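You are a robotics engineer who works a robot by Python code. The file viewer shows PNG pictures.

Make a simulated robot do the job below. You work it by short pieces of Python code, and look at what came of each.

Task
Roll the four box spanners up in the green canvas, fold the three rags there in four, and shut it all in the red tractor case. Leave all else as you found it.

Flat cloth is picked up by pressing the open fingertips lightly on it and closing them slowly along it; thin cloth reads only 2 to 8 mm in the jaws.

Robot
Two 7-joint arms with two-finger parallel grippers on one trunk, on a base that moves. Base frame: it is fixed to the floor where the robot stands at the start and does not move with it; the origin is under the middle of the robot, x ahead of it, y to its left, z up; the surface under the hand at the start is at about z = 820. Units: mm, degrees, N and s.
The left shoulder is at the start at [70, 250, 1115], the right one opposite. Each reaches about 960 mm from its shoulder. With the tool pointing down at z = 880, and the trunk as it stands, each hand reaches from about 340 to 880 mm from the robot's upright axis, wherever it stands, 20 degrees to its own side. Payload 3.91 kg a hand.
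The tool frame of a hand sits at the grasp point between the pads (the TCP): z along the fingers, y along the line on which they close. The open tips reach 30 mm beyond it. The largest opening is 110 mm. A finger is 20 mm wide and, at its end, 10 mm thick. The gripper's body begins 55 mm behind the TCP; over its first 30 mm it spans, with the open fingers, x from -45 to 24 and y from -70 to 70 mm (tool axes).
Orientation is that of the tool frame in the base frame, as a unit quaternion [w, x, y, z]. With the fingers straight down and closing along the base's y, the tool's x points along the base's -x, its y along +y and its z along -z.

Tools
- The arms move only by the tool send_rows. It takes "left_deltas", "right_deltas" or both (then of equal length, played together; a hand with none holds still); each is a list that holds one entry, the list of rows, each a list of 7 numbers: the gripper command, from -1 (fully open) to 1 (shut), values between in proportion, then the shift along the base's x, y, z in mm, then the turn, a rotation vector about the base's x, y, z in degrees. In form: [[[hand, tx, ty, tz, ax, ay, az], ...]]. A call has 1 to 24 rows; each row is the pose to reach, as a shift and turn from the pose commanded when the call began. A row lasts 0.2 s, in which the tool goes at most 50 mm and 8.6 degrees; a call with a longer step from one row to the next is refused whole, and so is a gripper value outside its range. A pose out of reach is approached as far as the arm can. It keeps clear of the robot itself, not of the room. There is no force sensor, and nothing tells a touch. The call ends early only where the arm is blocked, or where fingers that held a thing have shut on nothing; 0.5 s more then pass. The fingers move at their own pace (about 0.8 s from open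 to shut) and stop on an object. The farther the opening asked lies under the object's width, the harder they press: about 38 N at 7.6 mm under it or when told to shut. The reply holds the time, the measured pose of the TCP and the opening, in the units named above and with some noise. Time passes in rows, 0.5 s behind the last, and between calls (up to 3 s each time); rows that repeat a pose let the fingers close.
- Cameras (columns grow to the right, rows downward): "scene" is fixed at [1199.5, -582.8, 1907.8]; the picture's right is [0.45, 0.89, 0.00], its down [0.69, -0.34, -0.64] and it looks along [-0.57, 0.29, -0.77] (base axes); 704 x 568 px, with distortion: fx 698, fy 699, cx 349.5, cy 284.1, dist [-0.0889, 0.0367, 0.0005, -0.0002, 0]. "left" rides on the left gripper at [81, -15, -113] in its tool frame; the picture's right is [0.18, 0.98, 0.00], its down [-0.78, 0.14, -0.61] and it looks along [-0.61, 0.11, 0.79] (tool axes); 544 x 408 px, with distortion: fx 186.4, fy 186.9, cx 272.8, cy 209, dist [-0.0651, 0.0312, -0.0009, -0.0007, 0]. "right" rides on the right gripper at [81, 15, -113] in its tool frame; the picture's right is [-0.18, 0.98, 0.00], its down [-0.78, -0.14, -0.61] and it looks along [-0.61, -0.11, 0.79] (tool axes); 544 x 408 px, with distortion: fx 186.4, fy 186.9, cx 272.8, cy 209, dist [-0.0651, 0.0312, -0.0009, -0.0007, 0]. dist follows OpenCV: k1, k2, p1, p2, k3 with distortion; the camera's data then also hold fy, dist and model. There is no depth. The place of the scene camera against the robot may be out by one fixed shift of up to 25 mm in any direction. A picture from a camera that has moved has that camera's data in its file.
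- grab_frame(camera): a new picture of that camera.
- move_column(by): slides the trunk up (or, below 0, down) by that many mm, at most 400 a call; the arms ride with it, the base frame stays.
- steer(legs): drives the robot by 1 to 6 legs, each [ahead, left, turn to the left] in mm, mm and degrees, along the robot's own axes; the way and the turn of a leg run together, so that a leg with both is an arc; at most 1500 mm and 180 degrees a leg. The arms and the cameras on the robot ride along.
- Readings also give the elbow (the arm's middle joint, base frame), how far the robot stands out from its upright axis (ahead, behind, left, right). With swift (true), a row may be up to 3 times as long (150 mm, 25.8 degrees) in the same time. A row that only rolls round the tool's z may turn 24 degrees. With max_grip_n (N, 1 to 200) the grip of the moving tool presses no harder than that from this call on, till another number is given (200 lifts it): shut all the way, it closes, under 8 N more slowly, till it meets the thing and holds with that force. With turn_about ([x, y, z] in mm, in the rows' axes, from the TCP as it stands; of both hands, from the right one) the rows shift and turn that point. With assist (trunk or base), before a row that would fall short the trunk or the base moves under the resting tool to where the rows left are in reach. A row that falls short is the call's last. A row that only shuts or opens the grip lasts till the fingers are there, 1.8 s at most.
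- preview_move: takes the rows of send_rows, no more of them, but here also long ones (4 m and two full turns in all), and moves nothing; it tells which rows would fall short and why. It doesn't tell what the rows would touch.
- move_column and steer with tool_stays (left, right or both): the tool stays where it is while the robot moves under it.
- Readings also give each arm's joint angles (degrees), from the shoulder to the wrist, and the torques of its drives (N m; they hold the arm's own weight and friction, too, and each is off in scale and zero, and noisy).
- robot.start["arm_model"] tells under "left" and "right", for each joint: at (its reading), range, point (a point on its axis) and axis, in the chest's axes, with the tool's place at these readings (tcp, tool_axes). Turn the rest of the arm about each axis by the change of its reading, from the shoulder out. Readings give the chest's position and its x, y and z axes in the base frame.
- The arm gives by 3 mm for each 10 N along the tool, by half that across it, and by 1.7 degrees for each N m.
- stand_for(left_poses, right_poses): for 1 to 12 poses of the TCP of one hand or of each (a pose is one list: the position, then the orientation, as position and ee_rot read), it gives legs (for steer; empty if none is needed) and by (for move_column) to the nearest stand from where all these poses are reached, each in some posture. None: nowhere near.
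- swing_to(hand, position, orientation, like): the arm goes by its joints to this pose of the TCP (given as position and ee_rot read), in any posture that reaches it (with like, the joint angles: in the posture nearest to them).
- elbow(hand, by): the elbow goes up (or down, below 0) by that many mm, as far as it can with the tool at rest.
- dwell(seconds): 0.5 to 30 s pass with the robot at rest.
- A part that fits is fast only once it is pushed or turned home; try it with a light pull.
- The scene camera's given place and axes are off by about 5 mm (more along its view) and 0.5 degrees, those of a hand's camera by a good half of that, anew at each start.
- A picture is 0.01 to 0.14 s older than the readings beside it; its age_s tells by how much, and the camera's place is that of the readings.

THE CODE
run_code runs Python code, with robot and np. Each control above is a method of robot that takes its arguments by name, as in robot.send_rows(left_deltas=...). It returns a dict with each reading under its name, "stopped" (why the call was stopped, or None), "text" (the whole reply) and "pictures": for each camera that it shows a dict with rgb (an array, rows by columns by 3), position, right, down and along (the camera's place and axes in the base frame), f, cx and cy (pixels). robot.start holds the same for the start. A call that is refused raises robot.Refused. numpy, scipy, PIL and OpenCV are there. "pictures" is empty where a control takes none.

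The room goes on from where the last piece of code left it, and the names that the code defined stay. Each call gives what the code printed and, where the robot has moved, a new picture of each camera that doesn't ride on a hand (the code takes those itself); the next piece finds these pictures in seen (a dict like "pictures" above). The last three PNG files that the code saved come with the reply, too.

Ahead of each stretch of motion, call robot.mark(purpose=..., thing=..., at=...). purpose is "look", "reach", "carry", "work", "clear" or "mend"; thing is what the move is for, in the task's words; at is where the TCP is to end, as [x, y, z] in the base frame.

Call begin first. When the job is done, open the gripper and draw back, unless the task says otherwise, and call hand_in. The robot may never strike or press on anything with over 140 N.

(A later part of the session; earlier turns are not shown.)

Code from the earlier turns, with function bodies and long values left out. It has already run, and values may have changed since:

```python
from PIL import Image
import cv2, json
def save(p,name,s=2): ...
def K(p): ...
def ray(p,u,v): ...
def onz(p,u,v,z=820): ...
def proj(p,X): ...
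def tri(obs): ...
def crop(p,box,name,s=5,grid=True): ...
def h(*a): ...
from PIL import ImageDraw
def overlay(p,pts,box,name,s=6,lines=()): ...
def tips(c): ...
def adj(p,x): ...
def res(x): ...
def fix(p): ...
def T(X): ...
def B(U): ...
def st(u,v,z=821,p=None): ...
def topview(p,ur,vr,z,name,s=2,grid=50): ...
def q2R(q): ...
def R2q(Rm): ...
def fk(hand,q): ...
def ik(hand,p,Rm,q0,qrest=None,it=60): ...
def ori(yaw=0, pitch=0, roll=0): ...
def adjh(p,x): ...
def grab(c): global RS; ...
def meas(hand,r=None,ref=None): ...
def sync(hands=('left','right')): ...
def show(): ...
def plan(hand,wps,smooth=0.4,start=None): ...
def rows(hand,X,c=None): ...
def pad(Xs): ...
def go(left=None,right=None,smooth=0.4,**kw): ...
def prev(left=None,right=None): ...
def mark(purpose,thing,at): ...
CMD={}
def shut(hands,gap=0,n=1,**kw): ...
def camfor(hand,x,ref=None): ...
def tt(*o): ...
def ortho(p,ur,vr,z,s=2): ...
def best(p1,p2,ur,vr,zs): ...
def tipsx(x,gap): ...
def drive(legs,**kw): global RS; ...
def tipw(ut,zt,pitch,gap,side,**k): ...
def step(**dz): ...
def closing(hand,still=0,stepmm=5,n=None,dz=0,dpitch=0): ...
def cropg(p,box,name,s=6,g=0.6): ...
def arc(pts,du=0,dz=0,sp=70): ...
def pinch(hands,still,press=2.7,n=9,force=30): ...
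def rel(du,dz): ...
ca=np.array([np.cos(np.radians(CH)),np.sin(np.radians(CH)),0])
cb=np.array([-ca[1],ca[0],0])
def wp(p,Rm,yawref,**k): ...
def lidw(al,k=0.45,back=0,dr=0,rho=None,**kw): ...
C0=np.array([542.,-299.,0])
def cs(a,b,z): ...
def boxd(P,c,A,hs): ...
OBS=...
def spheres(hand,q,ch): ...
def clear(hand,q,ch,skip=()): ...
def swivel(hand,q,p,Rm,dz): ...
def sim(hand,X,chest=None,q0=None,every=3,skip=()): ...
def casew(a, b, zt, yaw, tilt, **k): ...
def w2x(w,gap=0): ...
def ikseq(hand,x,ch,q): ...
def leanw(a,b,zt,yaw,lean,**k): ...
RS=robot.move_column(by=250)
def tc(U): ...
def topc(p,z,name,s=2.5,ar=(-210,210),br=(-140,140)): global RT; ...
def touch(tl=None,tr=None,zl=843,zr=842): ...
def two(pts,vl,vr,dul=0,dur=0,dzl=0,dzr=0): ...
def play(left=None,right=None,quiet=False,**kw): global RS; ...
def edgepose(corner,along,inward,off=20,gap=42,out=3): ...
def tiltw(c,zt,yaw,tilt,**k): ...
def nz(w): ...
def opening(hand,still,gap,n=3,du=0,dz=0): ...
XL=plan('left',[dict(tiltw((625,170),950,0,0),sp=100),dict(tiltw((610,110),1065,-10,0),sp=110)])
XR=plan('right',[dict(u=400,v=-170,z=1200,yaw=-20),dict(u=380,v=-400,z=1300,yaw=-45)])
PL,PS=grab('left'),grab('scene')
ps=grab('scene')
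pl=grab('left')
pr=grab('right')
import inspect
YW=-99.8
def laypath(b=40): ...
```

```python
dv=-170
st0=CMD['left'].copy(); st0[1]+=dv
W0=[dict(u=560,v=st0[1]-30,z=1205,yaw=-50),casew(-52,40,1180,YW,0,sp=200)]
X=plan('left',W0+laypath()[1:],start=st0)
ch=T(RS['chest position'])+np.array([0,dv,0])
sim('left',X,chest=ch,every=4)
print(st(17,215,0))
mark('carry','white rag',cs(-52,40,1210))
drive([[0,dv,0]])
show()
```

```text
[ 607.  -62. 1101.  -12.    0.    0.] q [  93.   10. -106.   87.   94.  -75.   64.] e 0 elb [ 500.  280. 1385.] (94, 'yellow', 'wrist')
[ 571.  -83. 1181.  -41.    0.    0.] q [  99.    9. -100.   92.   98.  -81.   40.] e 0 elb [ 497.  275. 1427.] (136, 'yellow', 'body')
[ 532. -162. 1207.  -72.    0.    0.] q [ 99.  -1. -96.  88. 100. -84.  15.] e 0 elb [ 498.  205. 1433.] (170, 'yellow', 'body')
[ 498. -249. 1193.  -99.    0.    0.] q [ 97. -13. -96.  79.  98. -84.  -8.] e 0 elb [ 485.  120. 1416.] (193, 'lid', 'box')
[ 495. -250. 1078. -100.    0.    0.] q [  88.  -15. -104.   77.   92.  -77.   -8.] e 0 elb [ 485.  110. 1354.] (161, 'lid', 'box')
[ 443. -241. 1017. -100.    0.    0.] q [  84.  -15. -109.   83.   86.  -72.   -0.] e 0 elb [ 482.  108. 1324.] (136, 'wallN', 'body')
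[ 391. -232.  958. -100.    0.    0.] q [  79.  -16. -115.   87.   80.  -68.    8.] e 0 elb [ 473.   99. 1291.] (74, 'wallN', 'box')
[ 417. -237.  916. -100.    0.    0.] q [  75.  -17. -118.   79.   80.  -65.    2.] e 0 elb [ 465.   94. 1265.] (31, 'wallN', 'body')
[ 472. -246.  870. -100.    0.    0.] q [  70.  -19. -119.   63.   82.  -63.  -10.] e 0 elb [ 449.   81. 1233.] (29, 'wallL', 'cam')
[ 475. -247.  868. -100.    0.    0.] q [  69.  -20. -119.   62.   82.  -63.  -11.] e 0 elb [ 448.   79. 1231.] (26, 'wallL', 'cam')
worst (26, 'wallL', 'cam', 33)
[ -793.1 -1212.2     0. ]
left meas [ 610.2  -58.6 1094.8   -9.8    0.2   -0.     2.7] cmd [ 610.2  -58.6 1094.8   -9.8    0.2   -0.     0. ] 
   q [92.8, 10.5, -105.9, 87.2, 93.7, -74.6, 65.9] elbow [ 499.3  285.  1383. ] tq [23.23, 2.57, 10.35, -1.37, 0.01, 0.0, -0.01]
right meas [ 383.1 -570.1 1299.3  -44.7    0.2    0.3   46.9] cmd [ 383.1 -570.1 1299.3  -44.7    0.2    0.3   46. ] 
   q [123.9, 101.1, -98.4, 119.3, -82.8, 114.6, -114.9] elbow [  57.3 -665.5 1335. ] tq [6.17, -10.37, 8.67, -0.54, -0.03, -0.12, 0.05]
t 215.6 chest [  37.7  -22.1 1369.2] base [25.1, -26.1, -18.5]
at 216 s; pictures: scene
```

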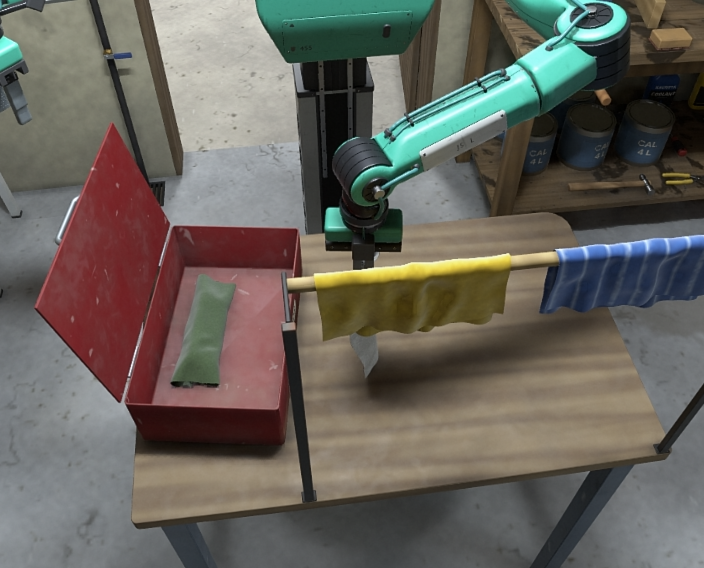

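```python
W0=[dict(u=570,v=-75,z=1228,yaw=-48,sp=160),casew(-52,40,1198,YW,0,sp=150)]
X=plan('left',W0,smooth=0.6)
print(prev(X,None))
play(X)
ps=grab('scene'); pl=grab('left'); pr=grab('right')
cropg(ps,(170,130,330,330),'c.png',5,0.8); save(pl,'l.png'); save(pr,'r.png')
```

```text
every row is in reach
None
15 rows
left meas [ 497.6 -250.9 1227.7  -99.7    0.1   -0.1    2.7] cmd [ 497.6 -250.7 1228.   -99.8    0.     0.     0. ] 
   q [100.2, -12.8, -92.8, 79.2, 100.6, -86.7, -8.4] elbow [ 483.   123.4 1435.8] tq [19.63, 5.82, 10.4, -2.06, 0.09, -0.04, 0.02]
right meas [ 383.5 -570.3 1299.2  -44.7    0.2    0.3   46.9] cmd [ 383.1 -570.1 1299.3  -44.7    0.2    0.3   46. ] 
   q [123.9, 101.0, -98.4, 119.3, -82.6, 114.7, -114.8] elbow [  59.4 -665.8 1335.1] tq [5.75, -9.61, 8.51, -0.87, -0.12, -0.19, -0.02]
t 220.9 chest [  37.3  -23.2 1368.3] base [25.1, -25.9, -18.5]
at 222 s; pictures: scene, c.png, l.png, r.png
```

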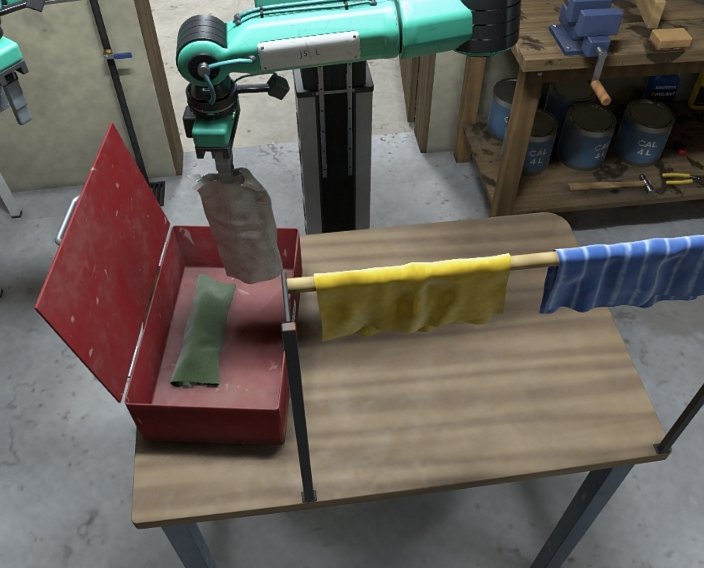

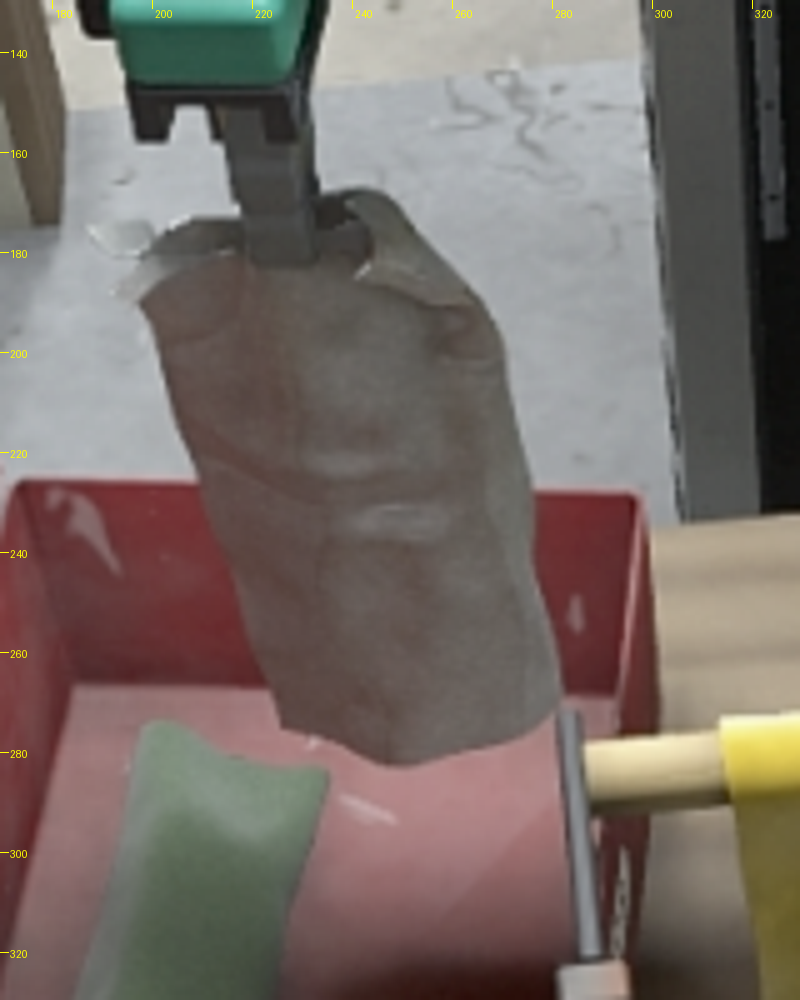

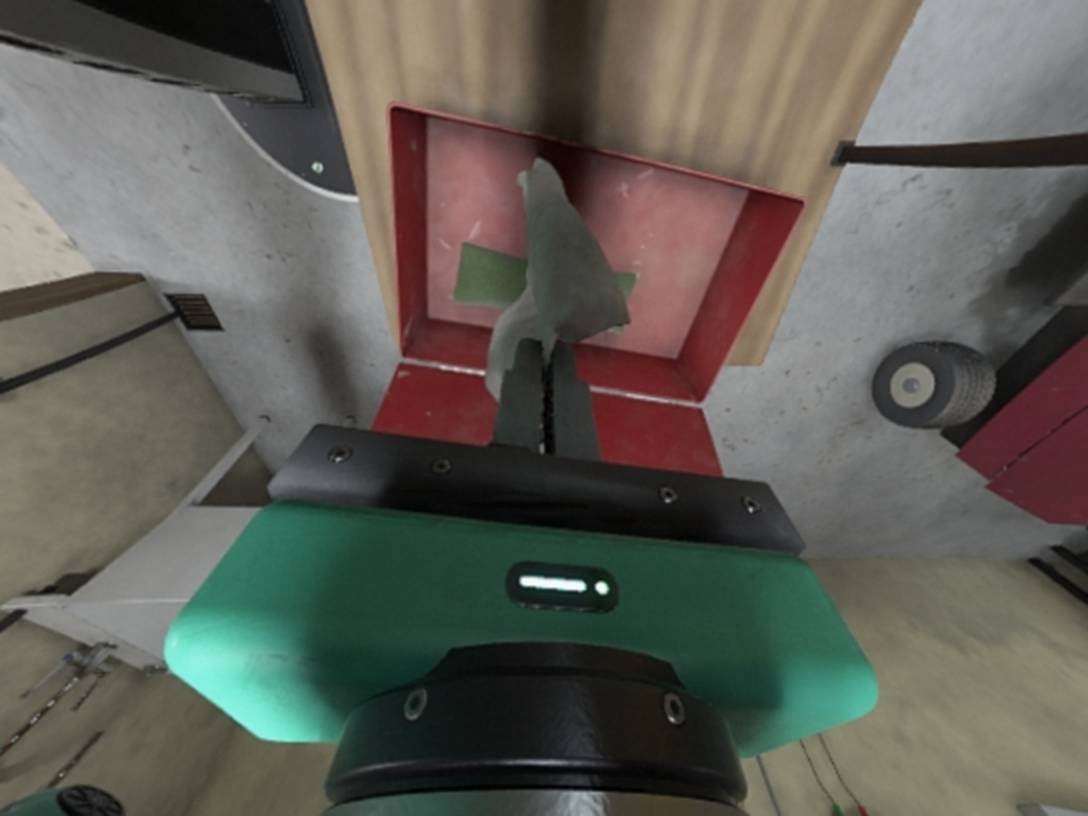

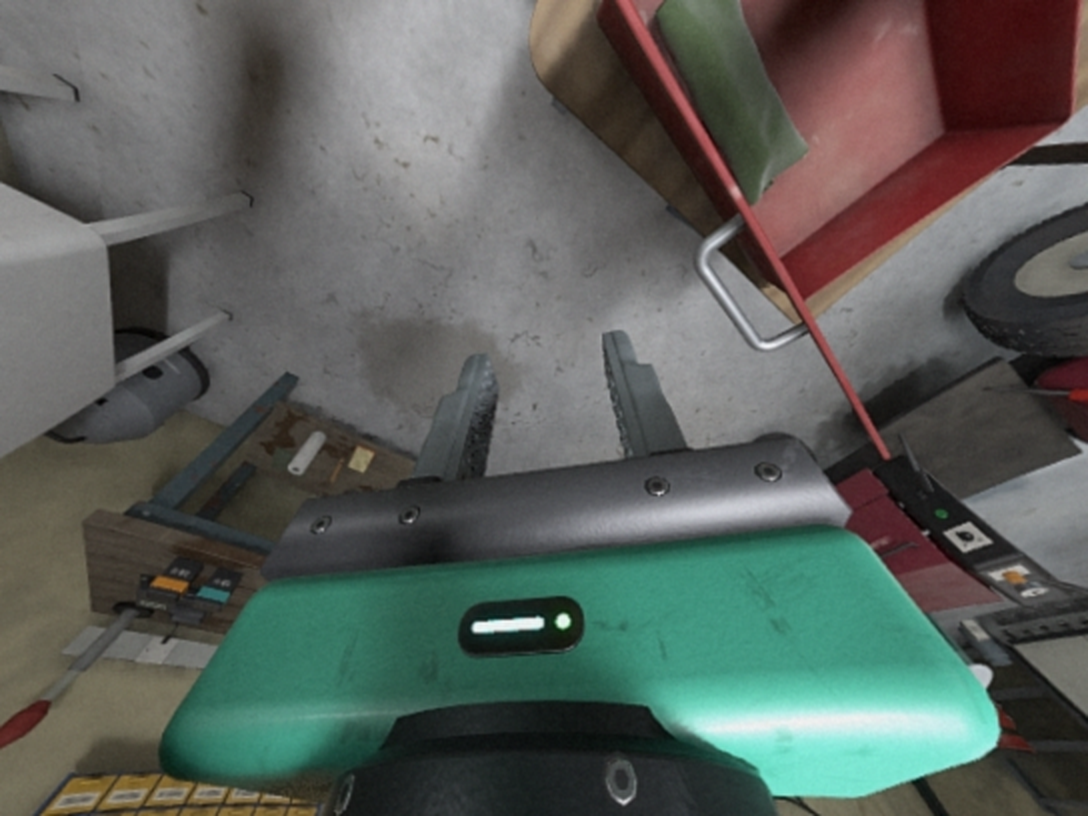

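```python
def ona(p,px,py,a):
    P0=T(onz(p,px,py,800)) if False else None
    A=st(px,py,800); Bq=st(px,py,1200)
    ta=tc(A); tb=tc(Bq)
    f=(a-ta[0])/(tb[0]-ta[0]); return tc(A+(Bq-A)*f)
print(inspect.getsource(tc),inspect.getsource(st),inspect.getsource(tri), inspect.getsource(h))
for q in [(225.5,274.5),(248,282.5),(265,279),(280,271),(226,182),(197,189),(241,184),(269,195)]:
    print(q,ona(ps,*q,-52).round(),ona(ps,*q,-72).round())
X,e=tt((ps,280,271),(pl,*h(538,160))); print(tc(X),e)
X,e=tt((ps,241,184),(pl,*h(628,320))); print(tc(X),e)
```

```text
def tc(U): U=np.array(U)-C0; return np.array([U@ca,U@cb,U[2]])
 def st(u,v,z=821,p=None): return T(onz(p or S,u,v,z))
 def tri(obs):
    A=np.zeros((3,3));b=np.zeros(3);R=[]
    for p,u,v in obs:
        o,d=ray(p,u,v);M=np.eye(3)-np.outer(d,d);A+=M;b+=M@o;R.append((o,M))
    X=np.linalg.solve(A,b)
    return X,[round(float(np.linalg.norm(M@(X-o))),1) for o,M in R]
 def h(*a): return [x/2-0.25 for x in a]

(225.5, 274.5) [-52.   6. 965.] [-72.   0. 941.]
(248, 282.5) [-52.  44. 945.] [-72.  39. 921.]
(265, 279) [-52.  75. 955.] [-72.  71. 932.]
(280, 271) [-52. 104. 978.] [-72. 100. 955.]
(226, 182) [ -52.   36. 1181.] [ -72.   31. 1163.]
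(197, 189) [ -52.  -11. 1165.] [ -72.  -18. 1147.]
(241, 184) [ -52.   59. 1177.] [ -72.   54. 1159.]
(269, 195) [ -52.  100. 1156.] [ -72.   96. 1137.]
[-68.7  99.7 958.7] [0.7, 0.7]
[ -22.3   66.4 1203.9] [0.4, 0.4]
at 222 s; pictures: none, as the robot has not moved
```

```python
bb=36
W=[casew(12,bb,1100,YW,0,sp=120),casew(5,bb,1088,YW,0,sp=40),casew(-70,bb,1035,YW,0,sp=85),casew(-130,bb,992,YW,0,sp=85),casew(-172,bb,938,YW,0,sp=85)]
X=plan('left',W,smooth=0.4)
sim('left',X,every=5); prev(X,None)
mark('work','white rag',cs(-172,bb,968))
play(X)
ps=grab('scene'); pl=grab('left')
cropg(ps,(170,190,330,350),'c.png',6,0.8); cropg(pl,(180,40,400,220),'l.png',5,0.7)
```

```text
[ 501. -252. 1223. -100.    0.    0.] q [ 99. -13. -94.  78. 100. -87. -10.] e 0 elb [ 483.  118. 1432.] (204, 'lid', 'box')
[ 556. -265. 1132. -100.    0.    0.] q [  91.  -17. -100.   65.   96.  -81.  -19.] e 0 elb [ 480.   94. 1375.] (169, 'brR', 'body')
[ 507. -256. 1085. -100.    0.    0.] q [  89.  -15. -103.   74.   92.  -77.  -10.] e 0 elb [ 484.  104. 1356.] (159, 'lid', 'box')
[ 439. -245. 1035. -100.    0.    0.] q [  86.  -15. -108.   85.   87.  -73.    1.] e 0 elb [ 483.  107. 1334.] (146, 'lid', 'box')
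[ 384. -235.  975. -100.    0.    0.] q [  81.  -16. -114.   89.   81.  -69.    9.] e 0 elb [ 475.   97. 1301.] (90, 'wallN', 'box')
[ 379. -234.  968. -100.    0.    0.] q [  80.  -17. -115.   89.   80.  -68.   10.] e 0 elb [ 474.   96. 1297.] (83, 'wallN', 'box')
worst (83, 'wallN', 'box', 22)
every row is in reach
23 rows
left meas [ 378.8 -234.   968.4  -99.6    0.4   -0.3    2.7] cmd [ 378.6 -234.2  968.   -99.8    0.     0.     0. ] 
   q [77.7, -15.5, -111.9, 89.5, 77.8, -71.3, 9.5] elbow [ 473.6  106.7 1280.2] tq [17.92, -2.38, 9.98, 0.68, 0.14, -0.22, 0.06]
right meas [ 383.4 -570.2 1299.2  -44.7    0.2    0.3   46.9] cmd [ 383.1 -570.1 1299.3  -44.7    0.2    0.3   46. ] 
   q [123.9, 101.0, -98.4, 119.2, -82.6, 114.7, -114.8] elbow [  59.4 -665.8 1335.1] tq [6.08, -10.21, 8.66, -1.07, -0.11, -0.16, 0.01]
t 227.2 chest [  37.   -23.1 1368.4] base [25.1, -26.0, -18.5]
at 227 s; pictures: scene, c.png, l.png
```

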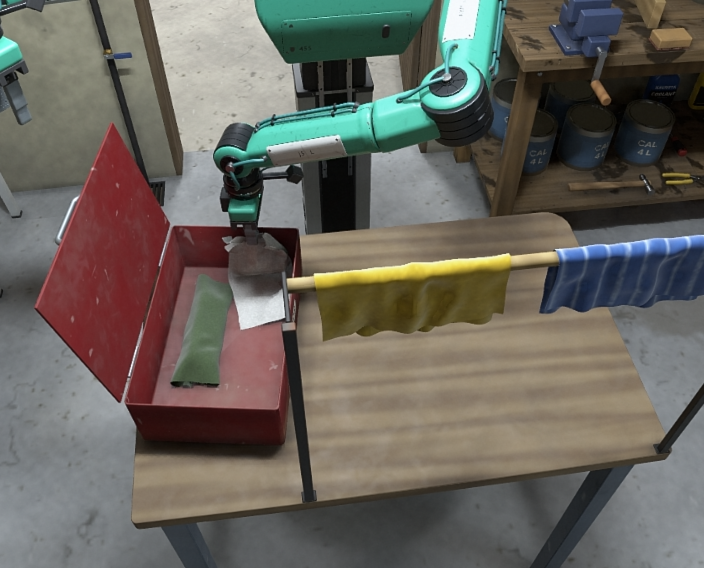

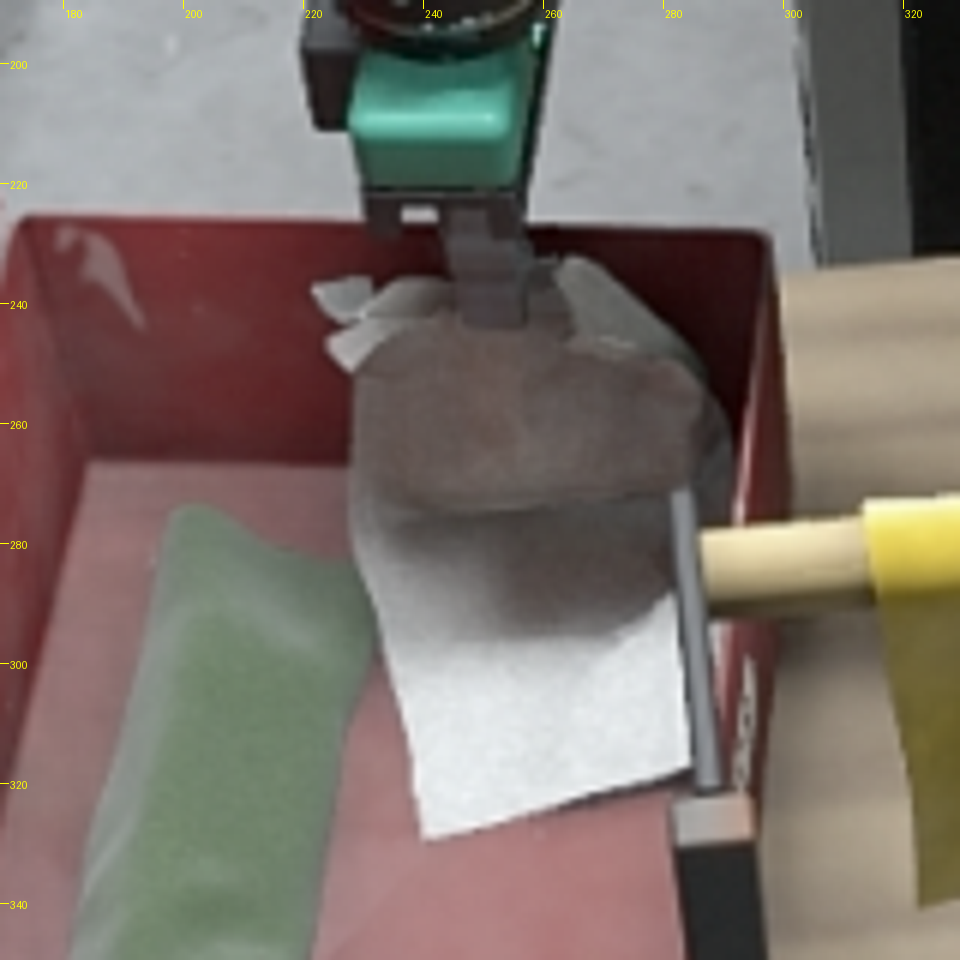

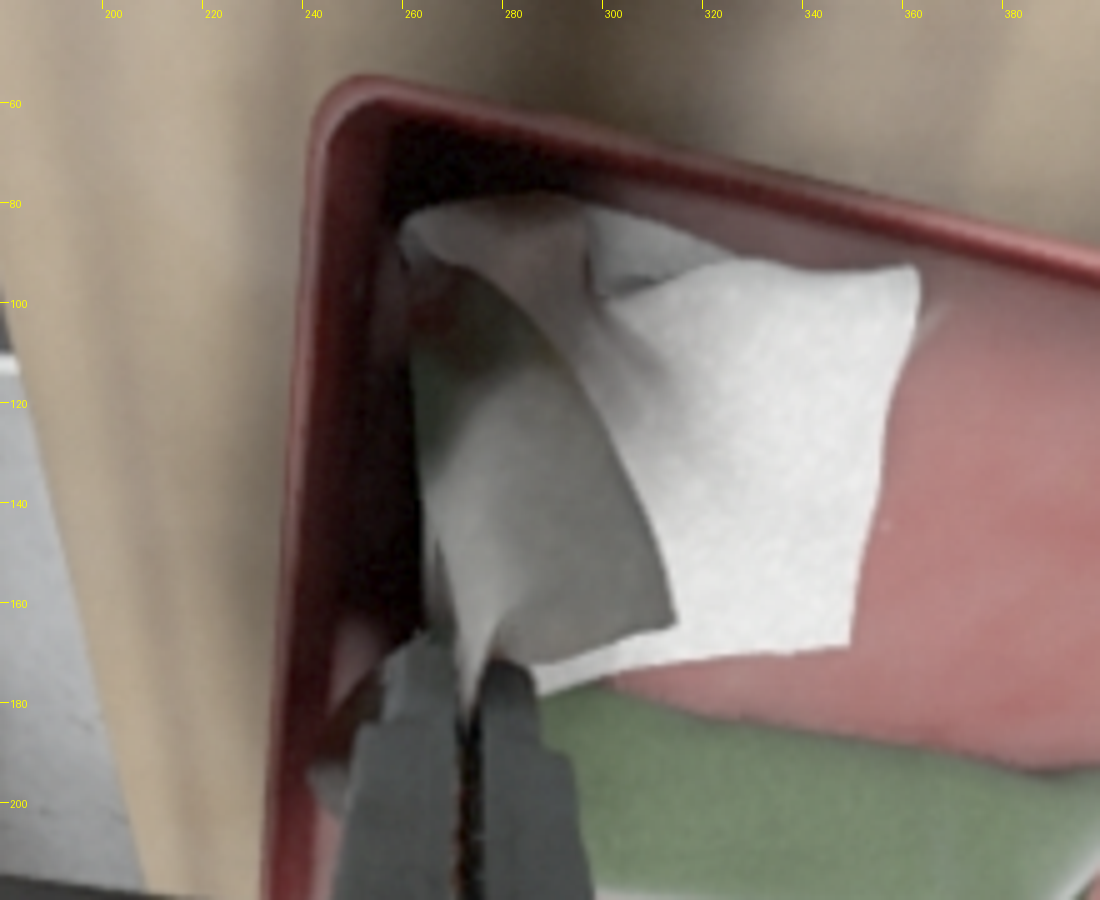

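```python
def caseview(p,ar,br,z,name,s=4,grid=25,g=0.7):
    as_=np.arange(ar[1],ar[0],-1/s); bs=np.arange(br[1],br[0],-1/s)
    Bm,Am=np.meshgrid(bs,as_)
    U=C0[None,:]*np.array([1,1,0])+Am.ravel()[:,None]*ca+Bm.ravel()[:,None]*cb; U[:,2]=z
    X=B(U); c=X-p['position']; c=np.stack([c@p['right'],c@p['down'],c@p['along']],1)
    x=c[:,0]/c[:,2];y=c[:,1]/c[:,2];r2=x*x+y*y;k1,k2,p1,p2,k3=p['dist']
    f=1+k1*r2+k2*r2*r2
    xd=x*f+2*p1*x*y+p2*(r2+2*x*x); yd=y*f+p1*(r2+2*y*y)+2*p2*x*y
    mx=(xd*p['f']+p['cx']); my=(yd*p['fy']+p['cy']); mx[c[:,2]<=1]=-10
    src=(255*(p['rgb']/255.)**g).astype('u1')
    im=cv2.remap(src,mx.reshape(Am.shape).astype('f4'),my.reshape(Am.shape).astype('f4'),cv2.INTER_CUBIC)
    im=Image.fromarray(im); d=ImageDraw.Draw(im,'RGBA')
    for u in range(int(np.ceil(ar[0]/grid))*grid,int(ar[1]),grid):
        y=(ar[1]-u)*s; d.line([(0,y),(im.width,y)],fill=(0,255,255,60)); d.text((2,y-10),str(u),fill=(255,255,0,255))
    for v in range(int(np.ceil(br[0]/grid))*grid,int(br[1]),grid):
        x=(br[1]-v)*s; d.line([(x,0),(x,im.height)],fill=(0,255,255,60)); d.text((x+2,2),str(v),fill=(255,255,0,255))
    if name: im.save(name)
    return im
caseview(pl,(-220,20),(-60,150),824,'a.png'); caseview(ps,(-220,20),(-60,150),824,'b.png')
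for a_,b_ in [((240,329),(349.5,168.5)),((286,317),(363,93))]:
    X,e=tt((ps,*a_),(pl,*b_)); print(tc(X).round(),e)
pr=grab('right'); save(pr,'r.png')
```

```text
[-44.  13. 817.] [2.3, 2.3]
[-71. 106. 821.] [4.5, 4.5]
at 227 s; pictures: a.png, b.png, r.png
```

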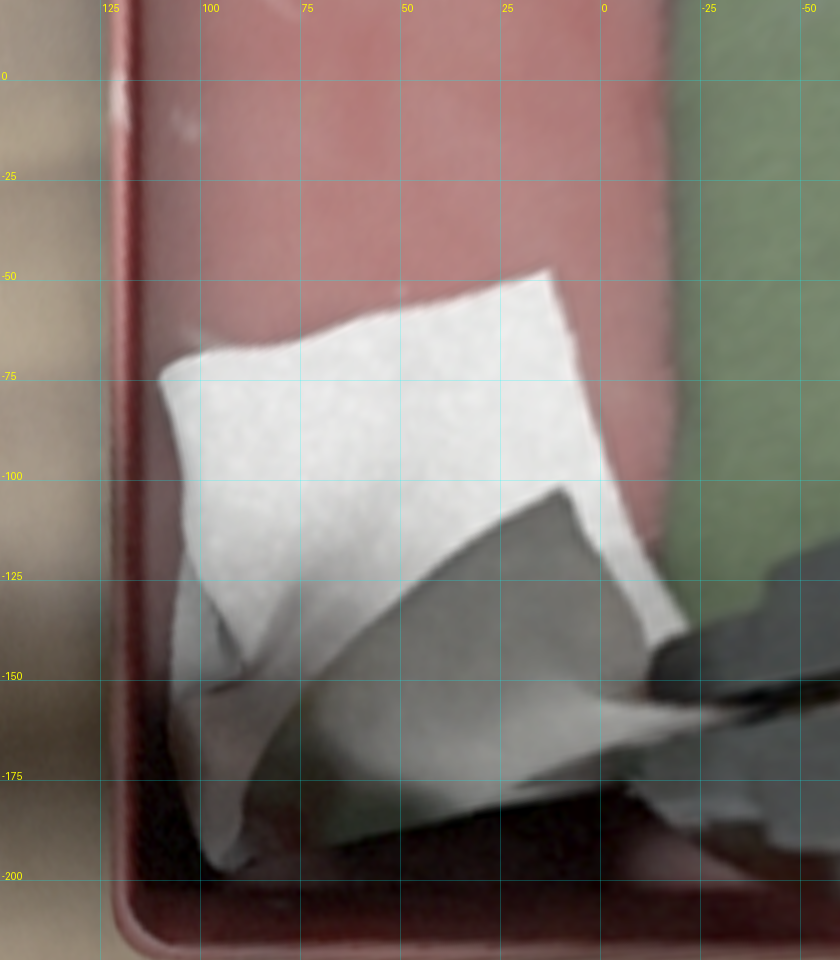

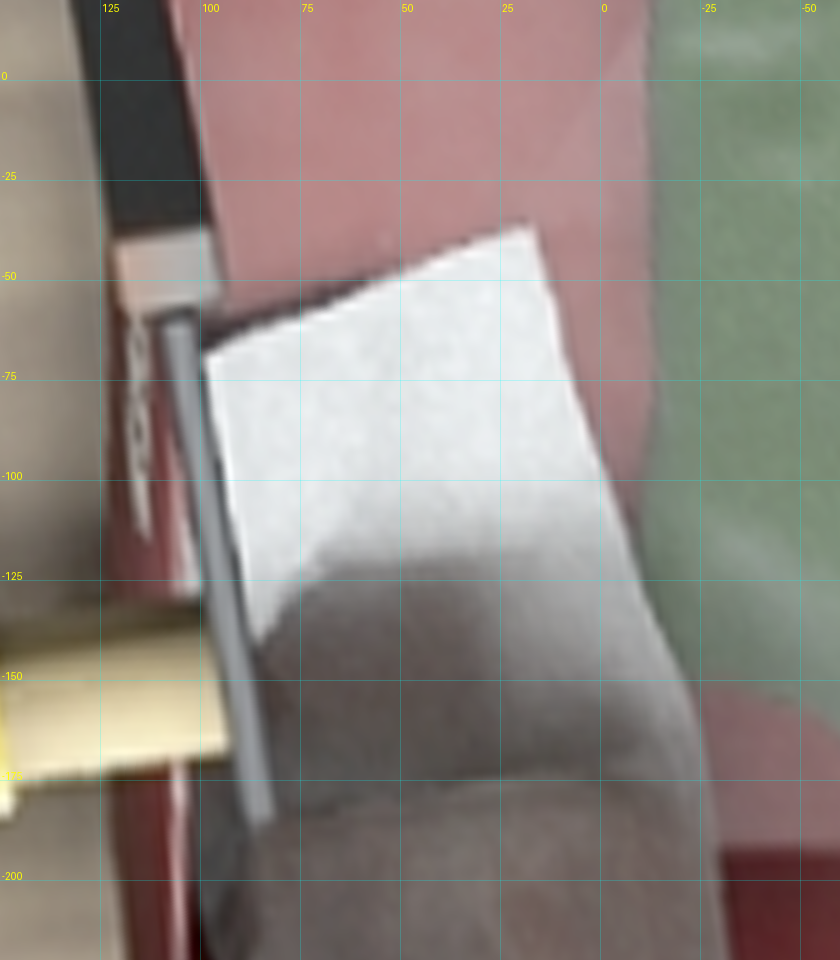

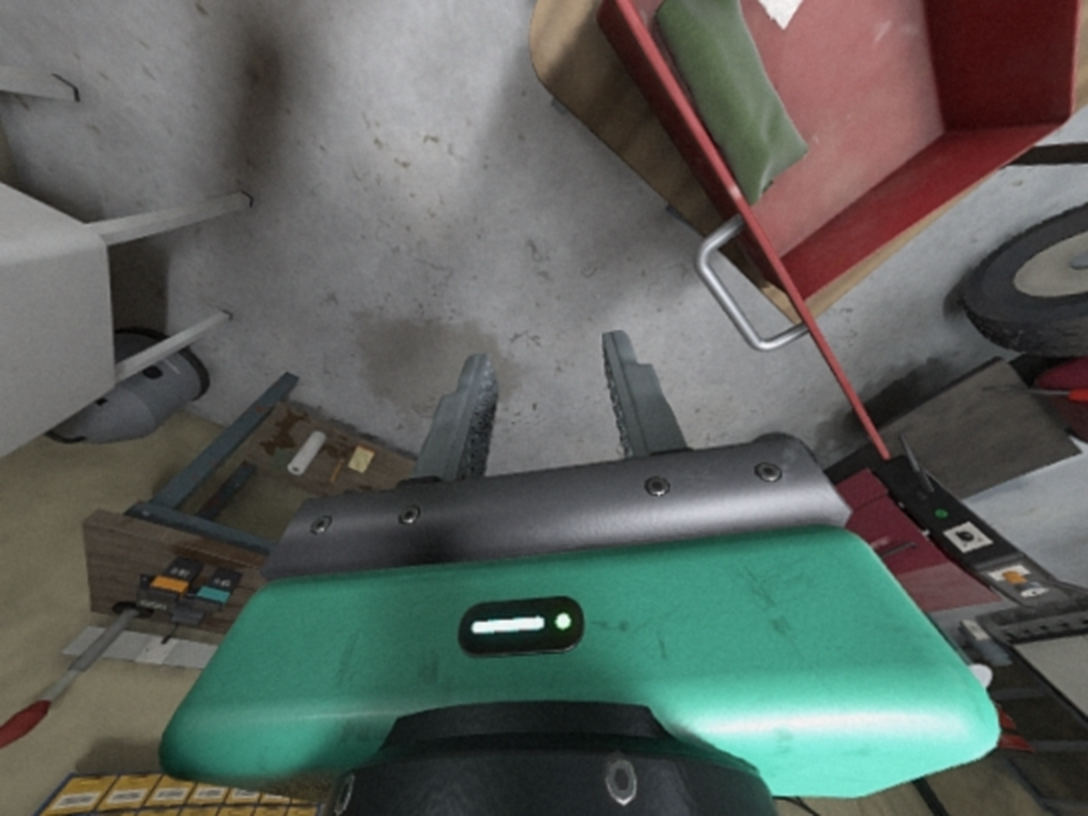

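```python
bb=34
X=plan('left',[casew(-155,bb,1020,YW,0,sp=130),casew(-150,bb,1100,YW,0,sp=110)],smooth=0.4)
prev(X,None)
mark('mend','white rag',cs(-150,bb,1130))
play(X)
ps=grab('scene'); pl=grab('left'); pr=grab('right')
cropg(ps,(170,150,330,330),'c.png',6,0.7); cropg(pl,(180,40,400,220),'l.png',5,0.7)
```

```text
every row is in reach
9 rows
left meas [ 400.3 -239.6 1130.1  -99.7    0.2   -0.1    2.7] cmd [ 400.  -240.  1130.   -99.8    0.     0.     0. ] 
   q [90.2, -13.2, -97.0, 94.3, 89.6, -82.6, 7.7] elbow [ 487.9  120.8 1367. ] tq [18.17, 0.73, 10.53, -1.41, 0.08, -0.15, -0.05]
right meas [ 383.4 -570.3 1299.3  -44.7    0.     0.4   46.9] cmd [ 383.1 -570.1 1299.3  -44.7    0.2    0.3   46. ] 
   q [123.4, 100.9, -98.0, 119.2, -82.6, 114.6, -114.8] elbow [  58.5 -666.1 1335.1] tq [5.35, -9.52, 8.3, -0.5, -0.13, -0.19, 0.02]
t 229.4 chest [  37.   -23.1 1368.5] base [25.1, -25.9, -18.5]
at 231 s; pictures: scene, c.png, l.png
```

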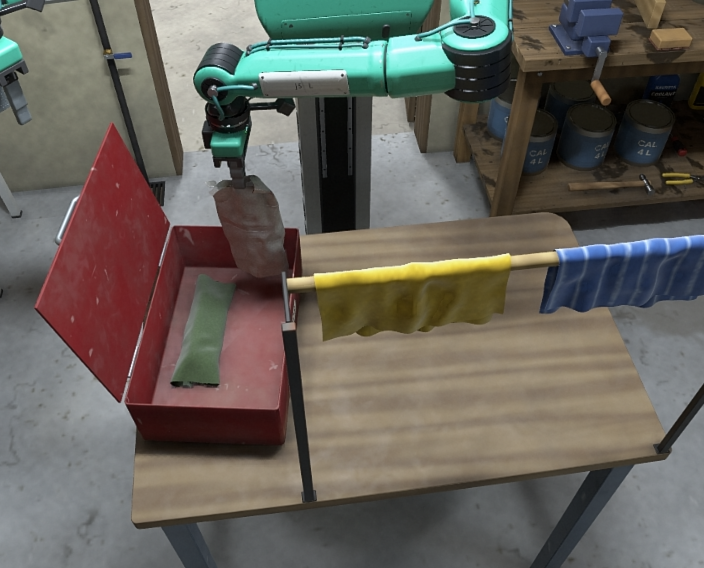

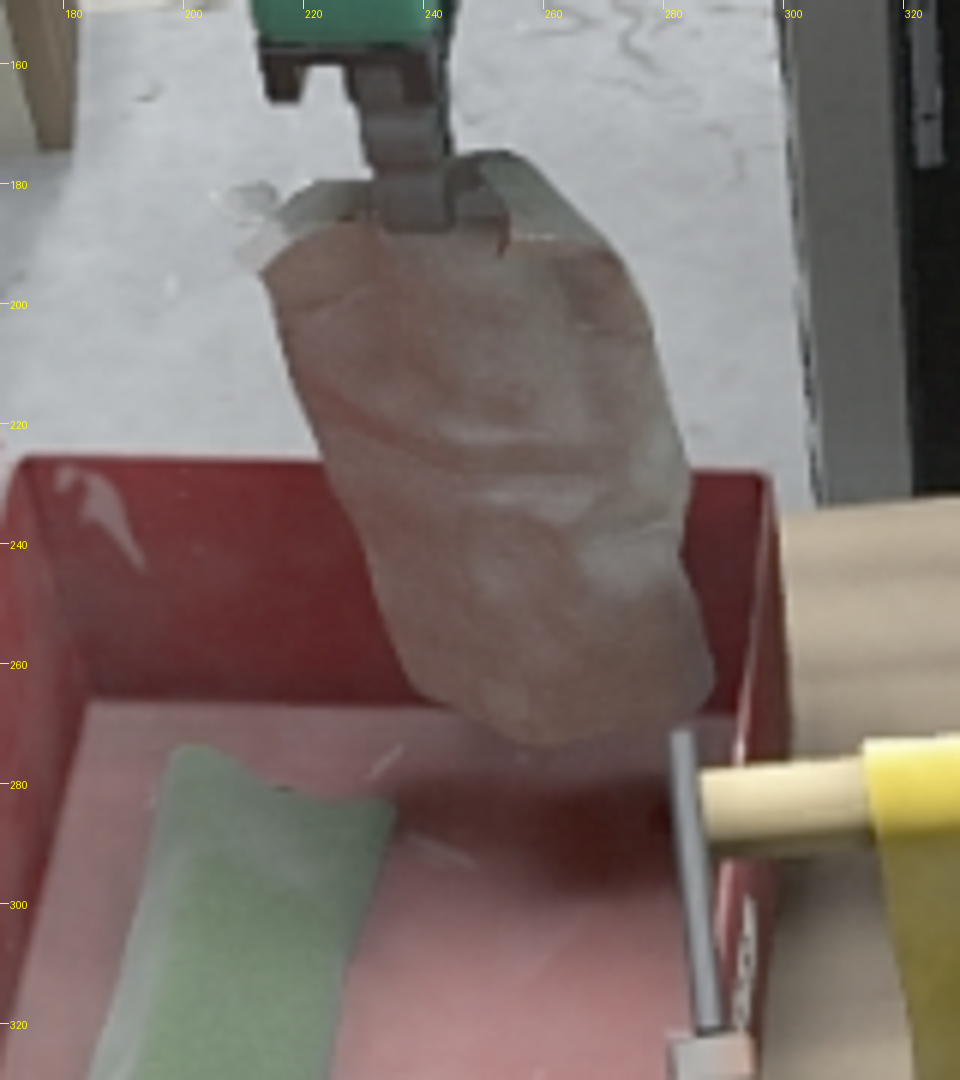

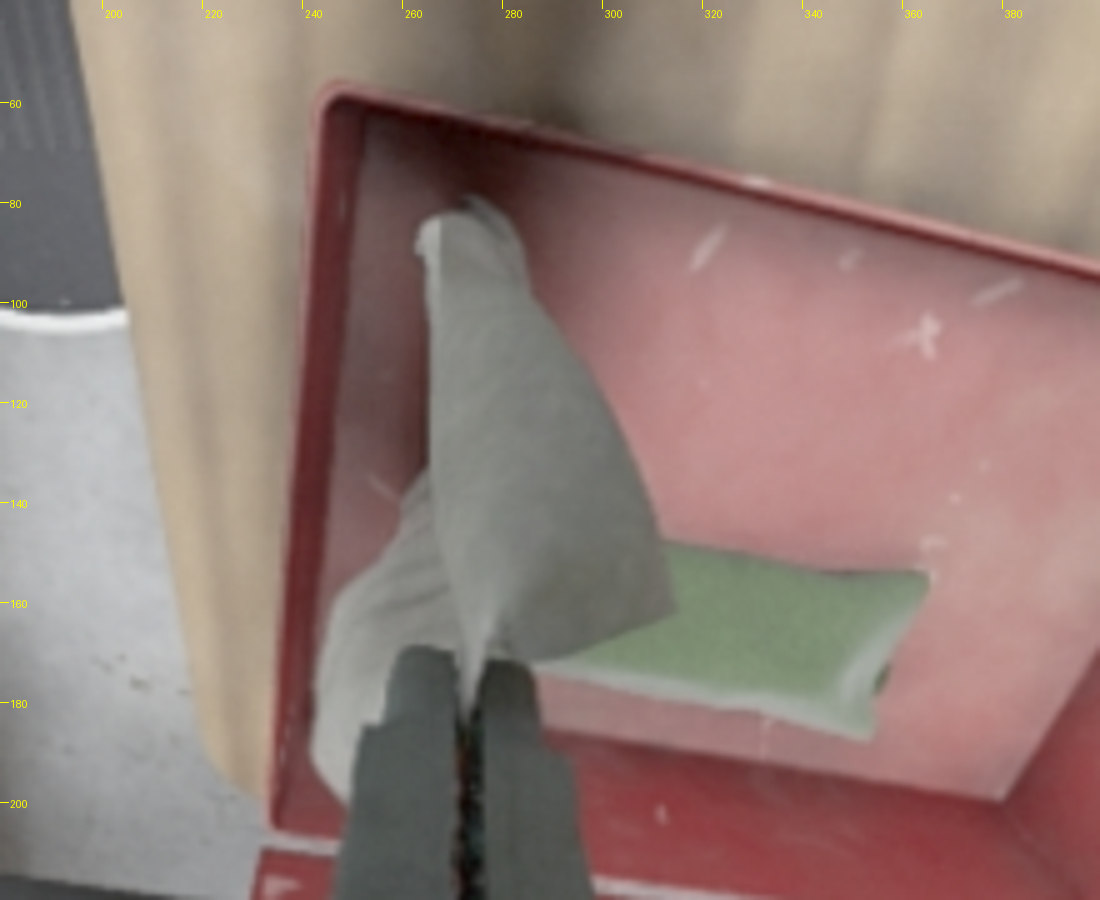

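```python
bb=27
X=plan('left',[casew(-165,bb,1078,YW,0,sp=60),casew(-150,bb,1055,YW,0,sp=70),casew(-85,bb,995,YW,0,sp=85),casew(-15,bb,935,YW,0,sp=85)],smooth=0.4)
sim('left',X,every=6); prev(X,None)
mark('work','white rag',cs(-15,bb,965))
play(X)
ps=grab('scene'); pl=grab('left')
cropg(ps,(170,200,330,360),'c.png',6,0.7); cropg(pl,(140,30,360,210),'l.png',5,0.7); caseview(pl,(-220,20),(-60,150),824,'a.png')
```

```text
[ 398. -240. 1127. -100.    0.    0.] q [ 90. -13. -98.  94.  89. -83.   7.] e 0 elb [ 487.  116. 1366.] (167, 'lid', 'box')
[ 420. -251. 1065. -100.    0.    0.] q [  85.  -15. -103.   87.   86.  -78.    3.] e 0 elb [ 483.  107. 1331.] (145, 'lid', 'box')
[ 495. -264.  997. -100.    0.    0.] q [  79.  -17. -107.   70.   84.  -74.  -10.] e 0 elb [ 471.   91. 1291.] (127, 'lid', 'box')
[ 532. -270.  965. -100.    0.    0.] q [  75.  -20. -108.   59.   85.  -72.  -18.] e 0 elb [ 459.   75. 1270.] (106, 'wallL', 'body')
worst (106, 'wallL', 'body', 16)
every row is in reach
17 rows
left meas [ 532.3 -269.5  964.7  -99.6    0.2   -0.1    2.7] cmd [ 531.8 -269.8  965.   -99.8    0.     0.     0. ] 
   q [74.5, -19.3, -106.6, 59.3, 82.9, -72.7, -17.9] elbow [ 459.2   80.7 1268.2] tq [20.38, -3.79, 8.88, 0.6, 0.05, -0.12, 0.12]
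right meas [ 383.2 -570.2 1299.2  -44.7    0.2    0.3   46.9] cmd [ 383.1 -570.1 1299.3  -44.7    0.2    0.3   46. ] 
   q [123.2, 101.2, -98.3, 119.5, -82.9, 114.1, -114.9] elbow [  57.4 -665.4 1338.1] tq [5.71, -9.44, 8.59, -0.74, -0.08, -0.19, 0.0]
t 236.2 chest [  37.4  -23.2 1372.4] base [25.1, -26.0, -18.5]
at 236 s; pictures: scene, c.png, l.png, a.png
```

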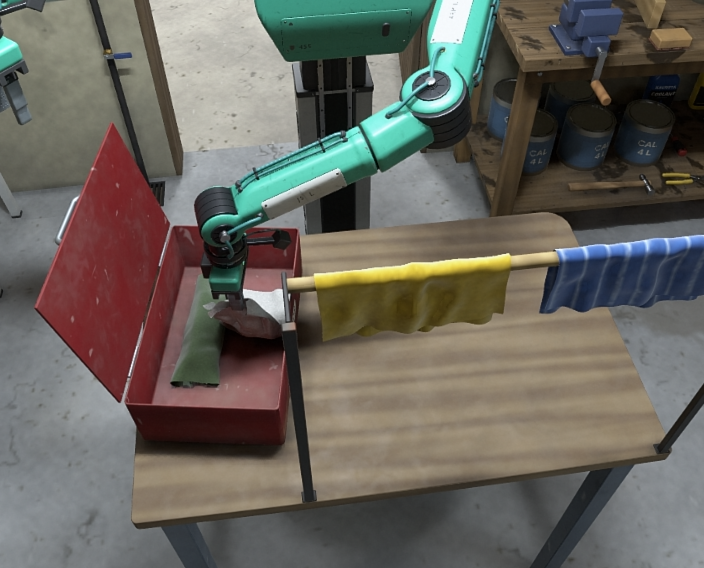

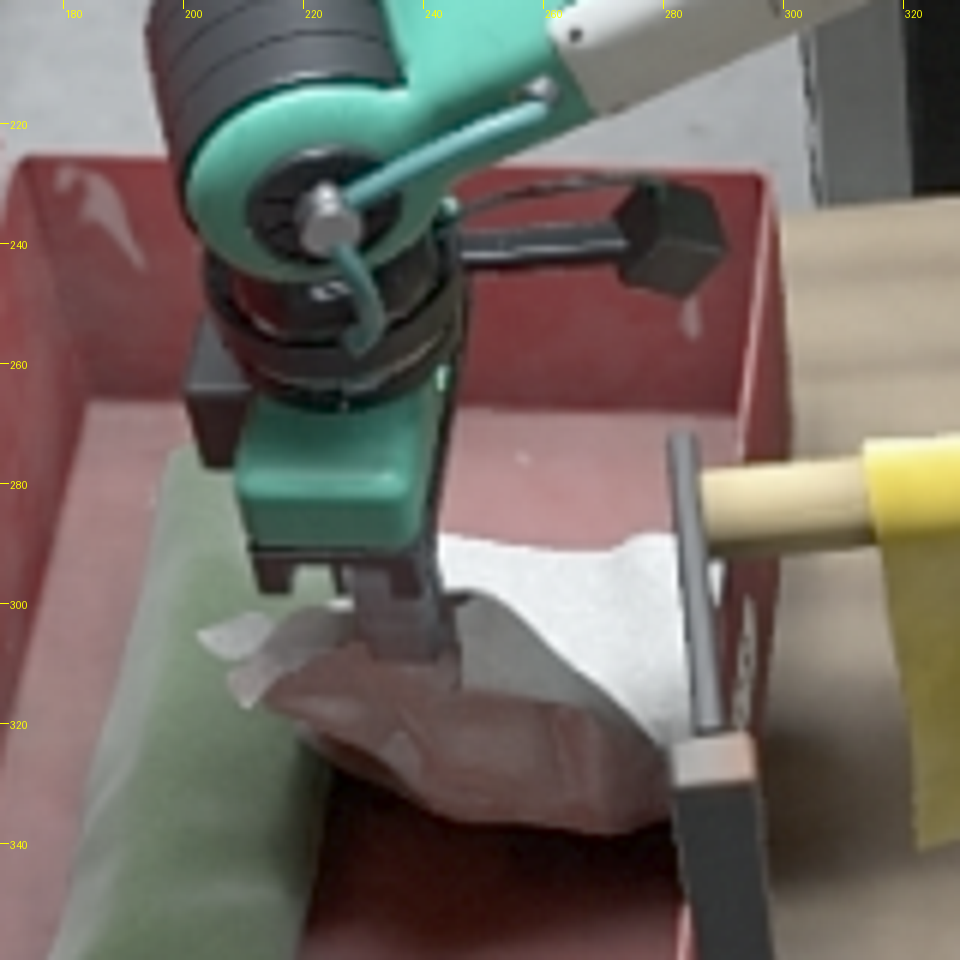

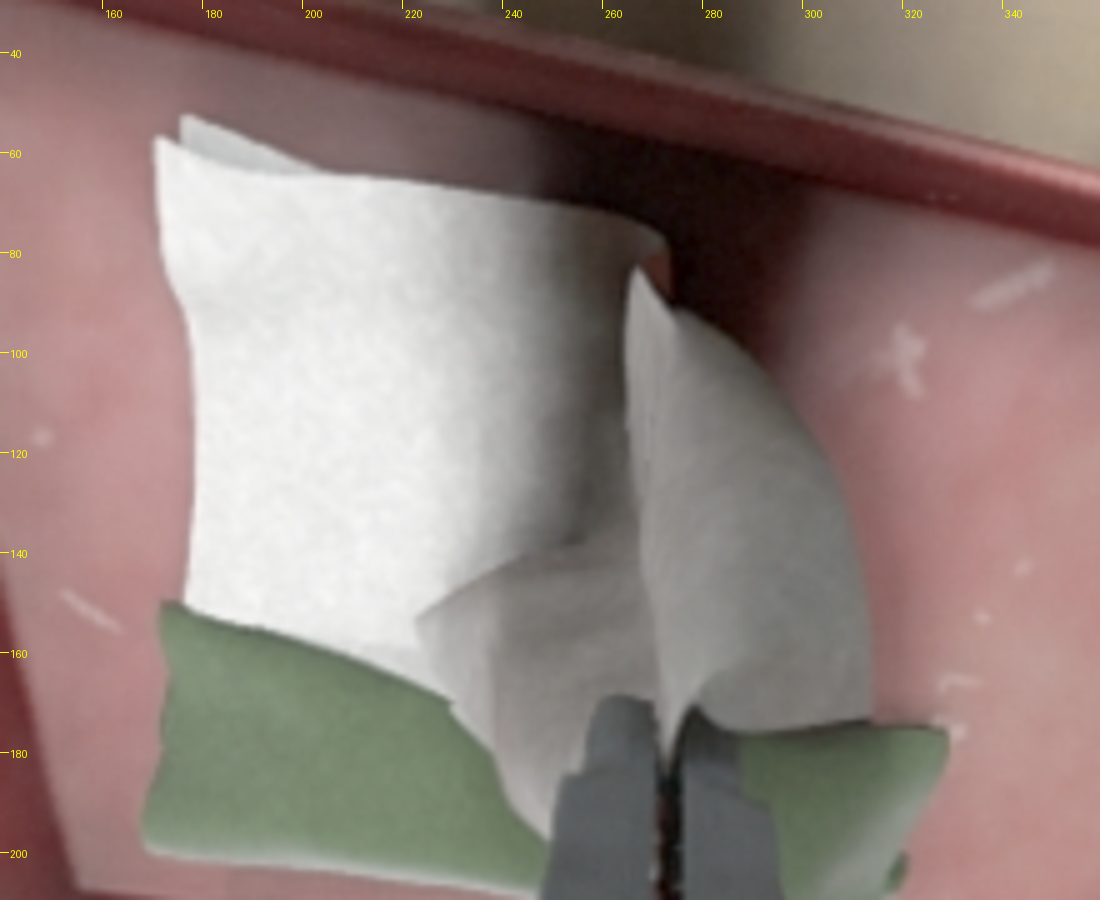

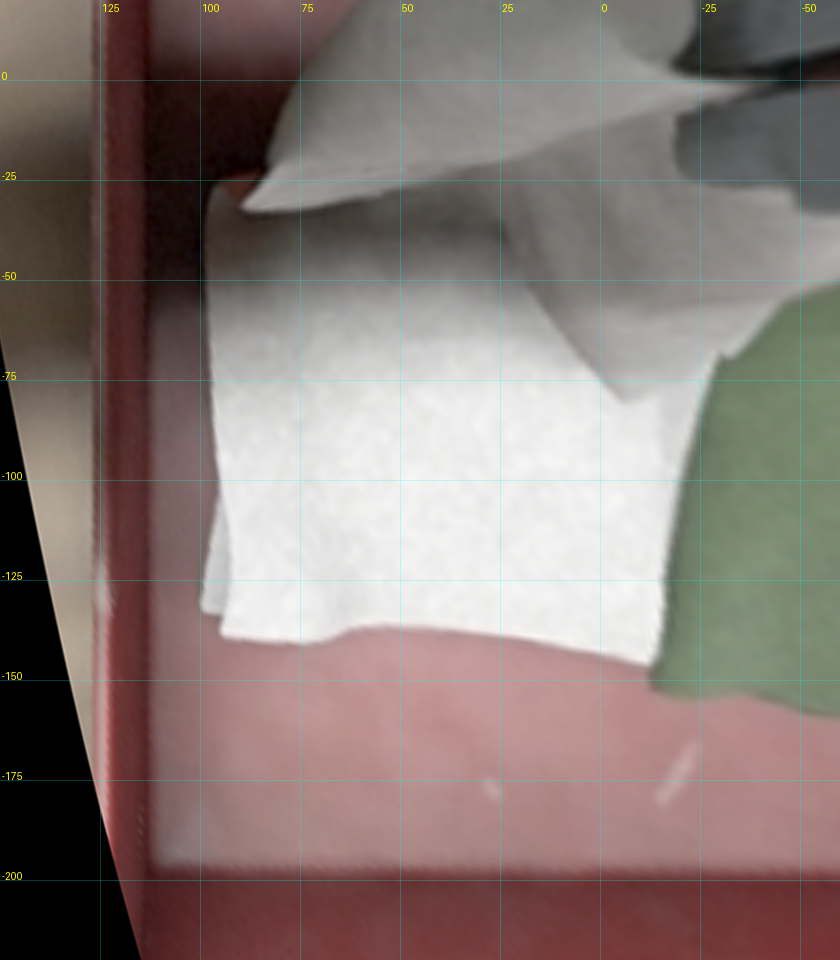

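```python
bb=33
X=plan('left',[casew(-55,bb-3,920,YW,3,sp=80),casew(-90,bb,885,YW,8,sp=80),casew(-112,bb,846,YW,12,sp=60)],smooth=0.4)
sim('left',X,every=6); prev(X,None)
mark('work','white rag',X[-1,:3])
play(X)
ps=grab('scene'); pl=grab('left')
cropg(ps,(170,200,330,360),'c.png',6,0.7); cropg(pl,(160,30,400,230),'l.png',5,0.7); caseview(pl,(-220,20),(-60,150),830,'a.png')
```

```text
[ 528. -269.  963. -100.    0.    0.] q [  74.  -19. -107.   59.   83.  -73.  -18.] e 0 elb [ 458.   77. 1266.] (104, 'wallL', 'body')
[ 461. -252.  910. -100.    8.    1.] q [  68.  -18. -109.   63.   85.  -72.  -16.] e 0 elb [ 449.   89. 1227.] (64, 'wallL', 'body')
[ 443. -248.  875. -100.   12.    2.] q [  64.  -18. -110.   59.   86.  -72.  -19.] e 0 elb [ 436.   84. 1203.] (34, 'wallL', 'cam')
worst (34, 'wallL', 'cam', 10)
every row is in reach
12 rows
left meas [ 442.7 -248.6  875.5  -99.9   11.7    2.2    2.7] cmd [ 443.4 -248.5  875.3 -100.    11.8    2.1    0. ] 
   q [64.9, -18.4, -110.9, 60.6, 86.1, -71.5, -17.5] elbow [ 438.    87.1 1205. ] tq [18.49, -5.8, 7.53, 1.24, 0.11, -0.09, 0.11]
right meas [ 383.2 -570.4 1299.1  -44.7    0.2    0.3   46.9] cmd [ 383.1 -570.1 1299.3  -44.7    0.2    0.3   46. ] 
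   q [123.3, 101.1, -98.1, 119.4, -82.8, 114.4, -114.9] elbow [  58.3 -665.1 1337. ] tq [5.69, -10.0, 8.52, -0.81, -0.07, -0.19, 0.0]
t 238.9 chest [  37.1  -23.5 1370.3] base [25.1, -26.0, -18.5]
at 239 s; pictures: scene, c.png, l.png, a.png
```

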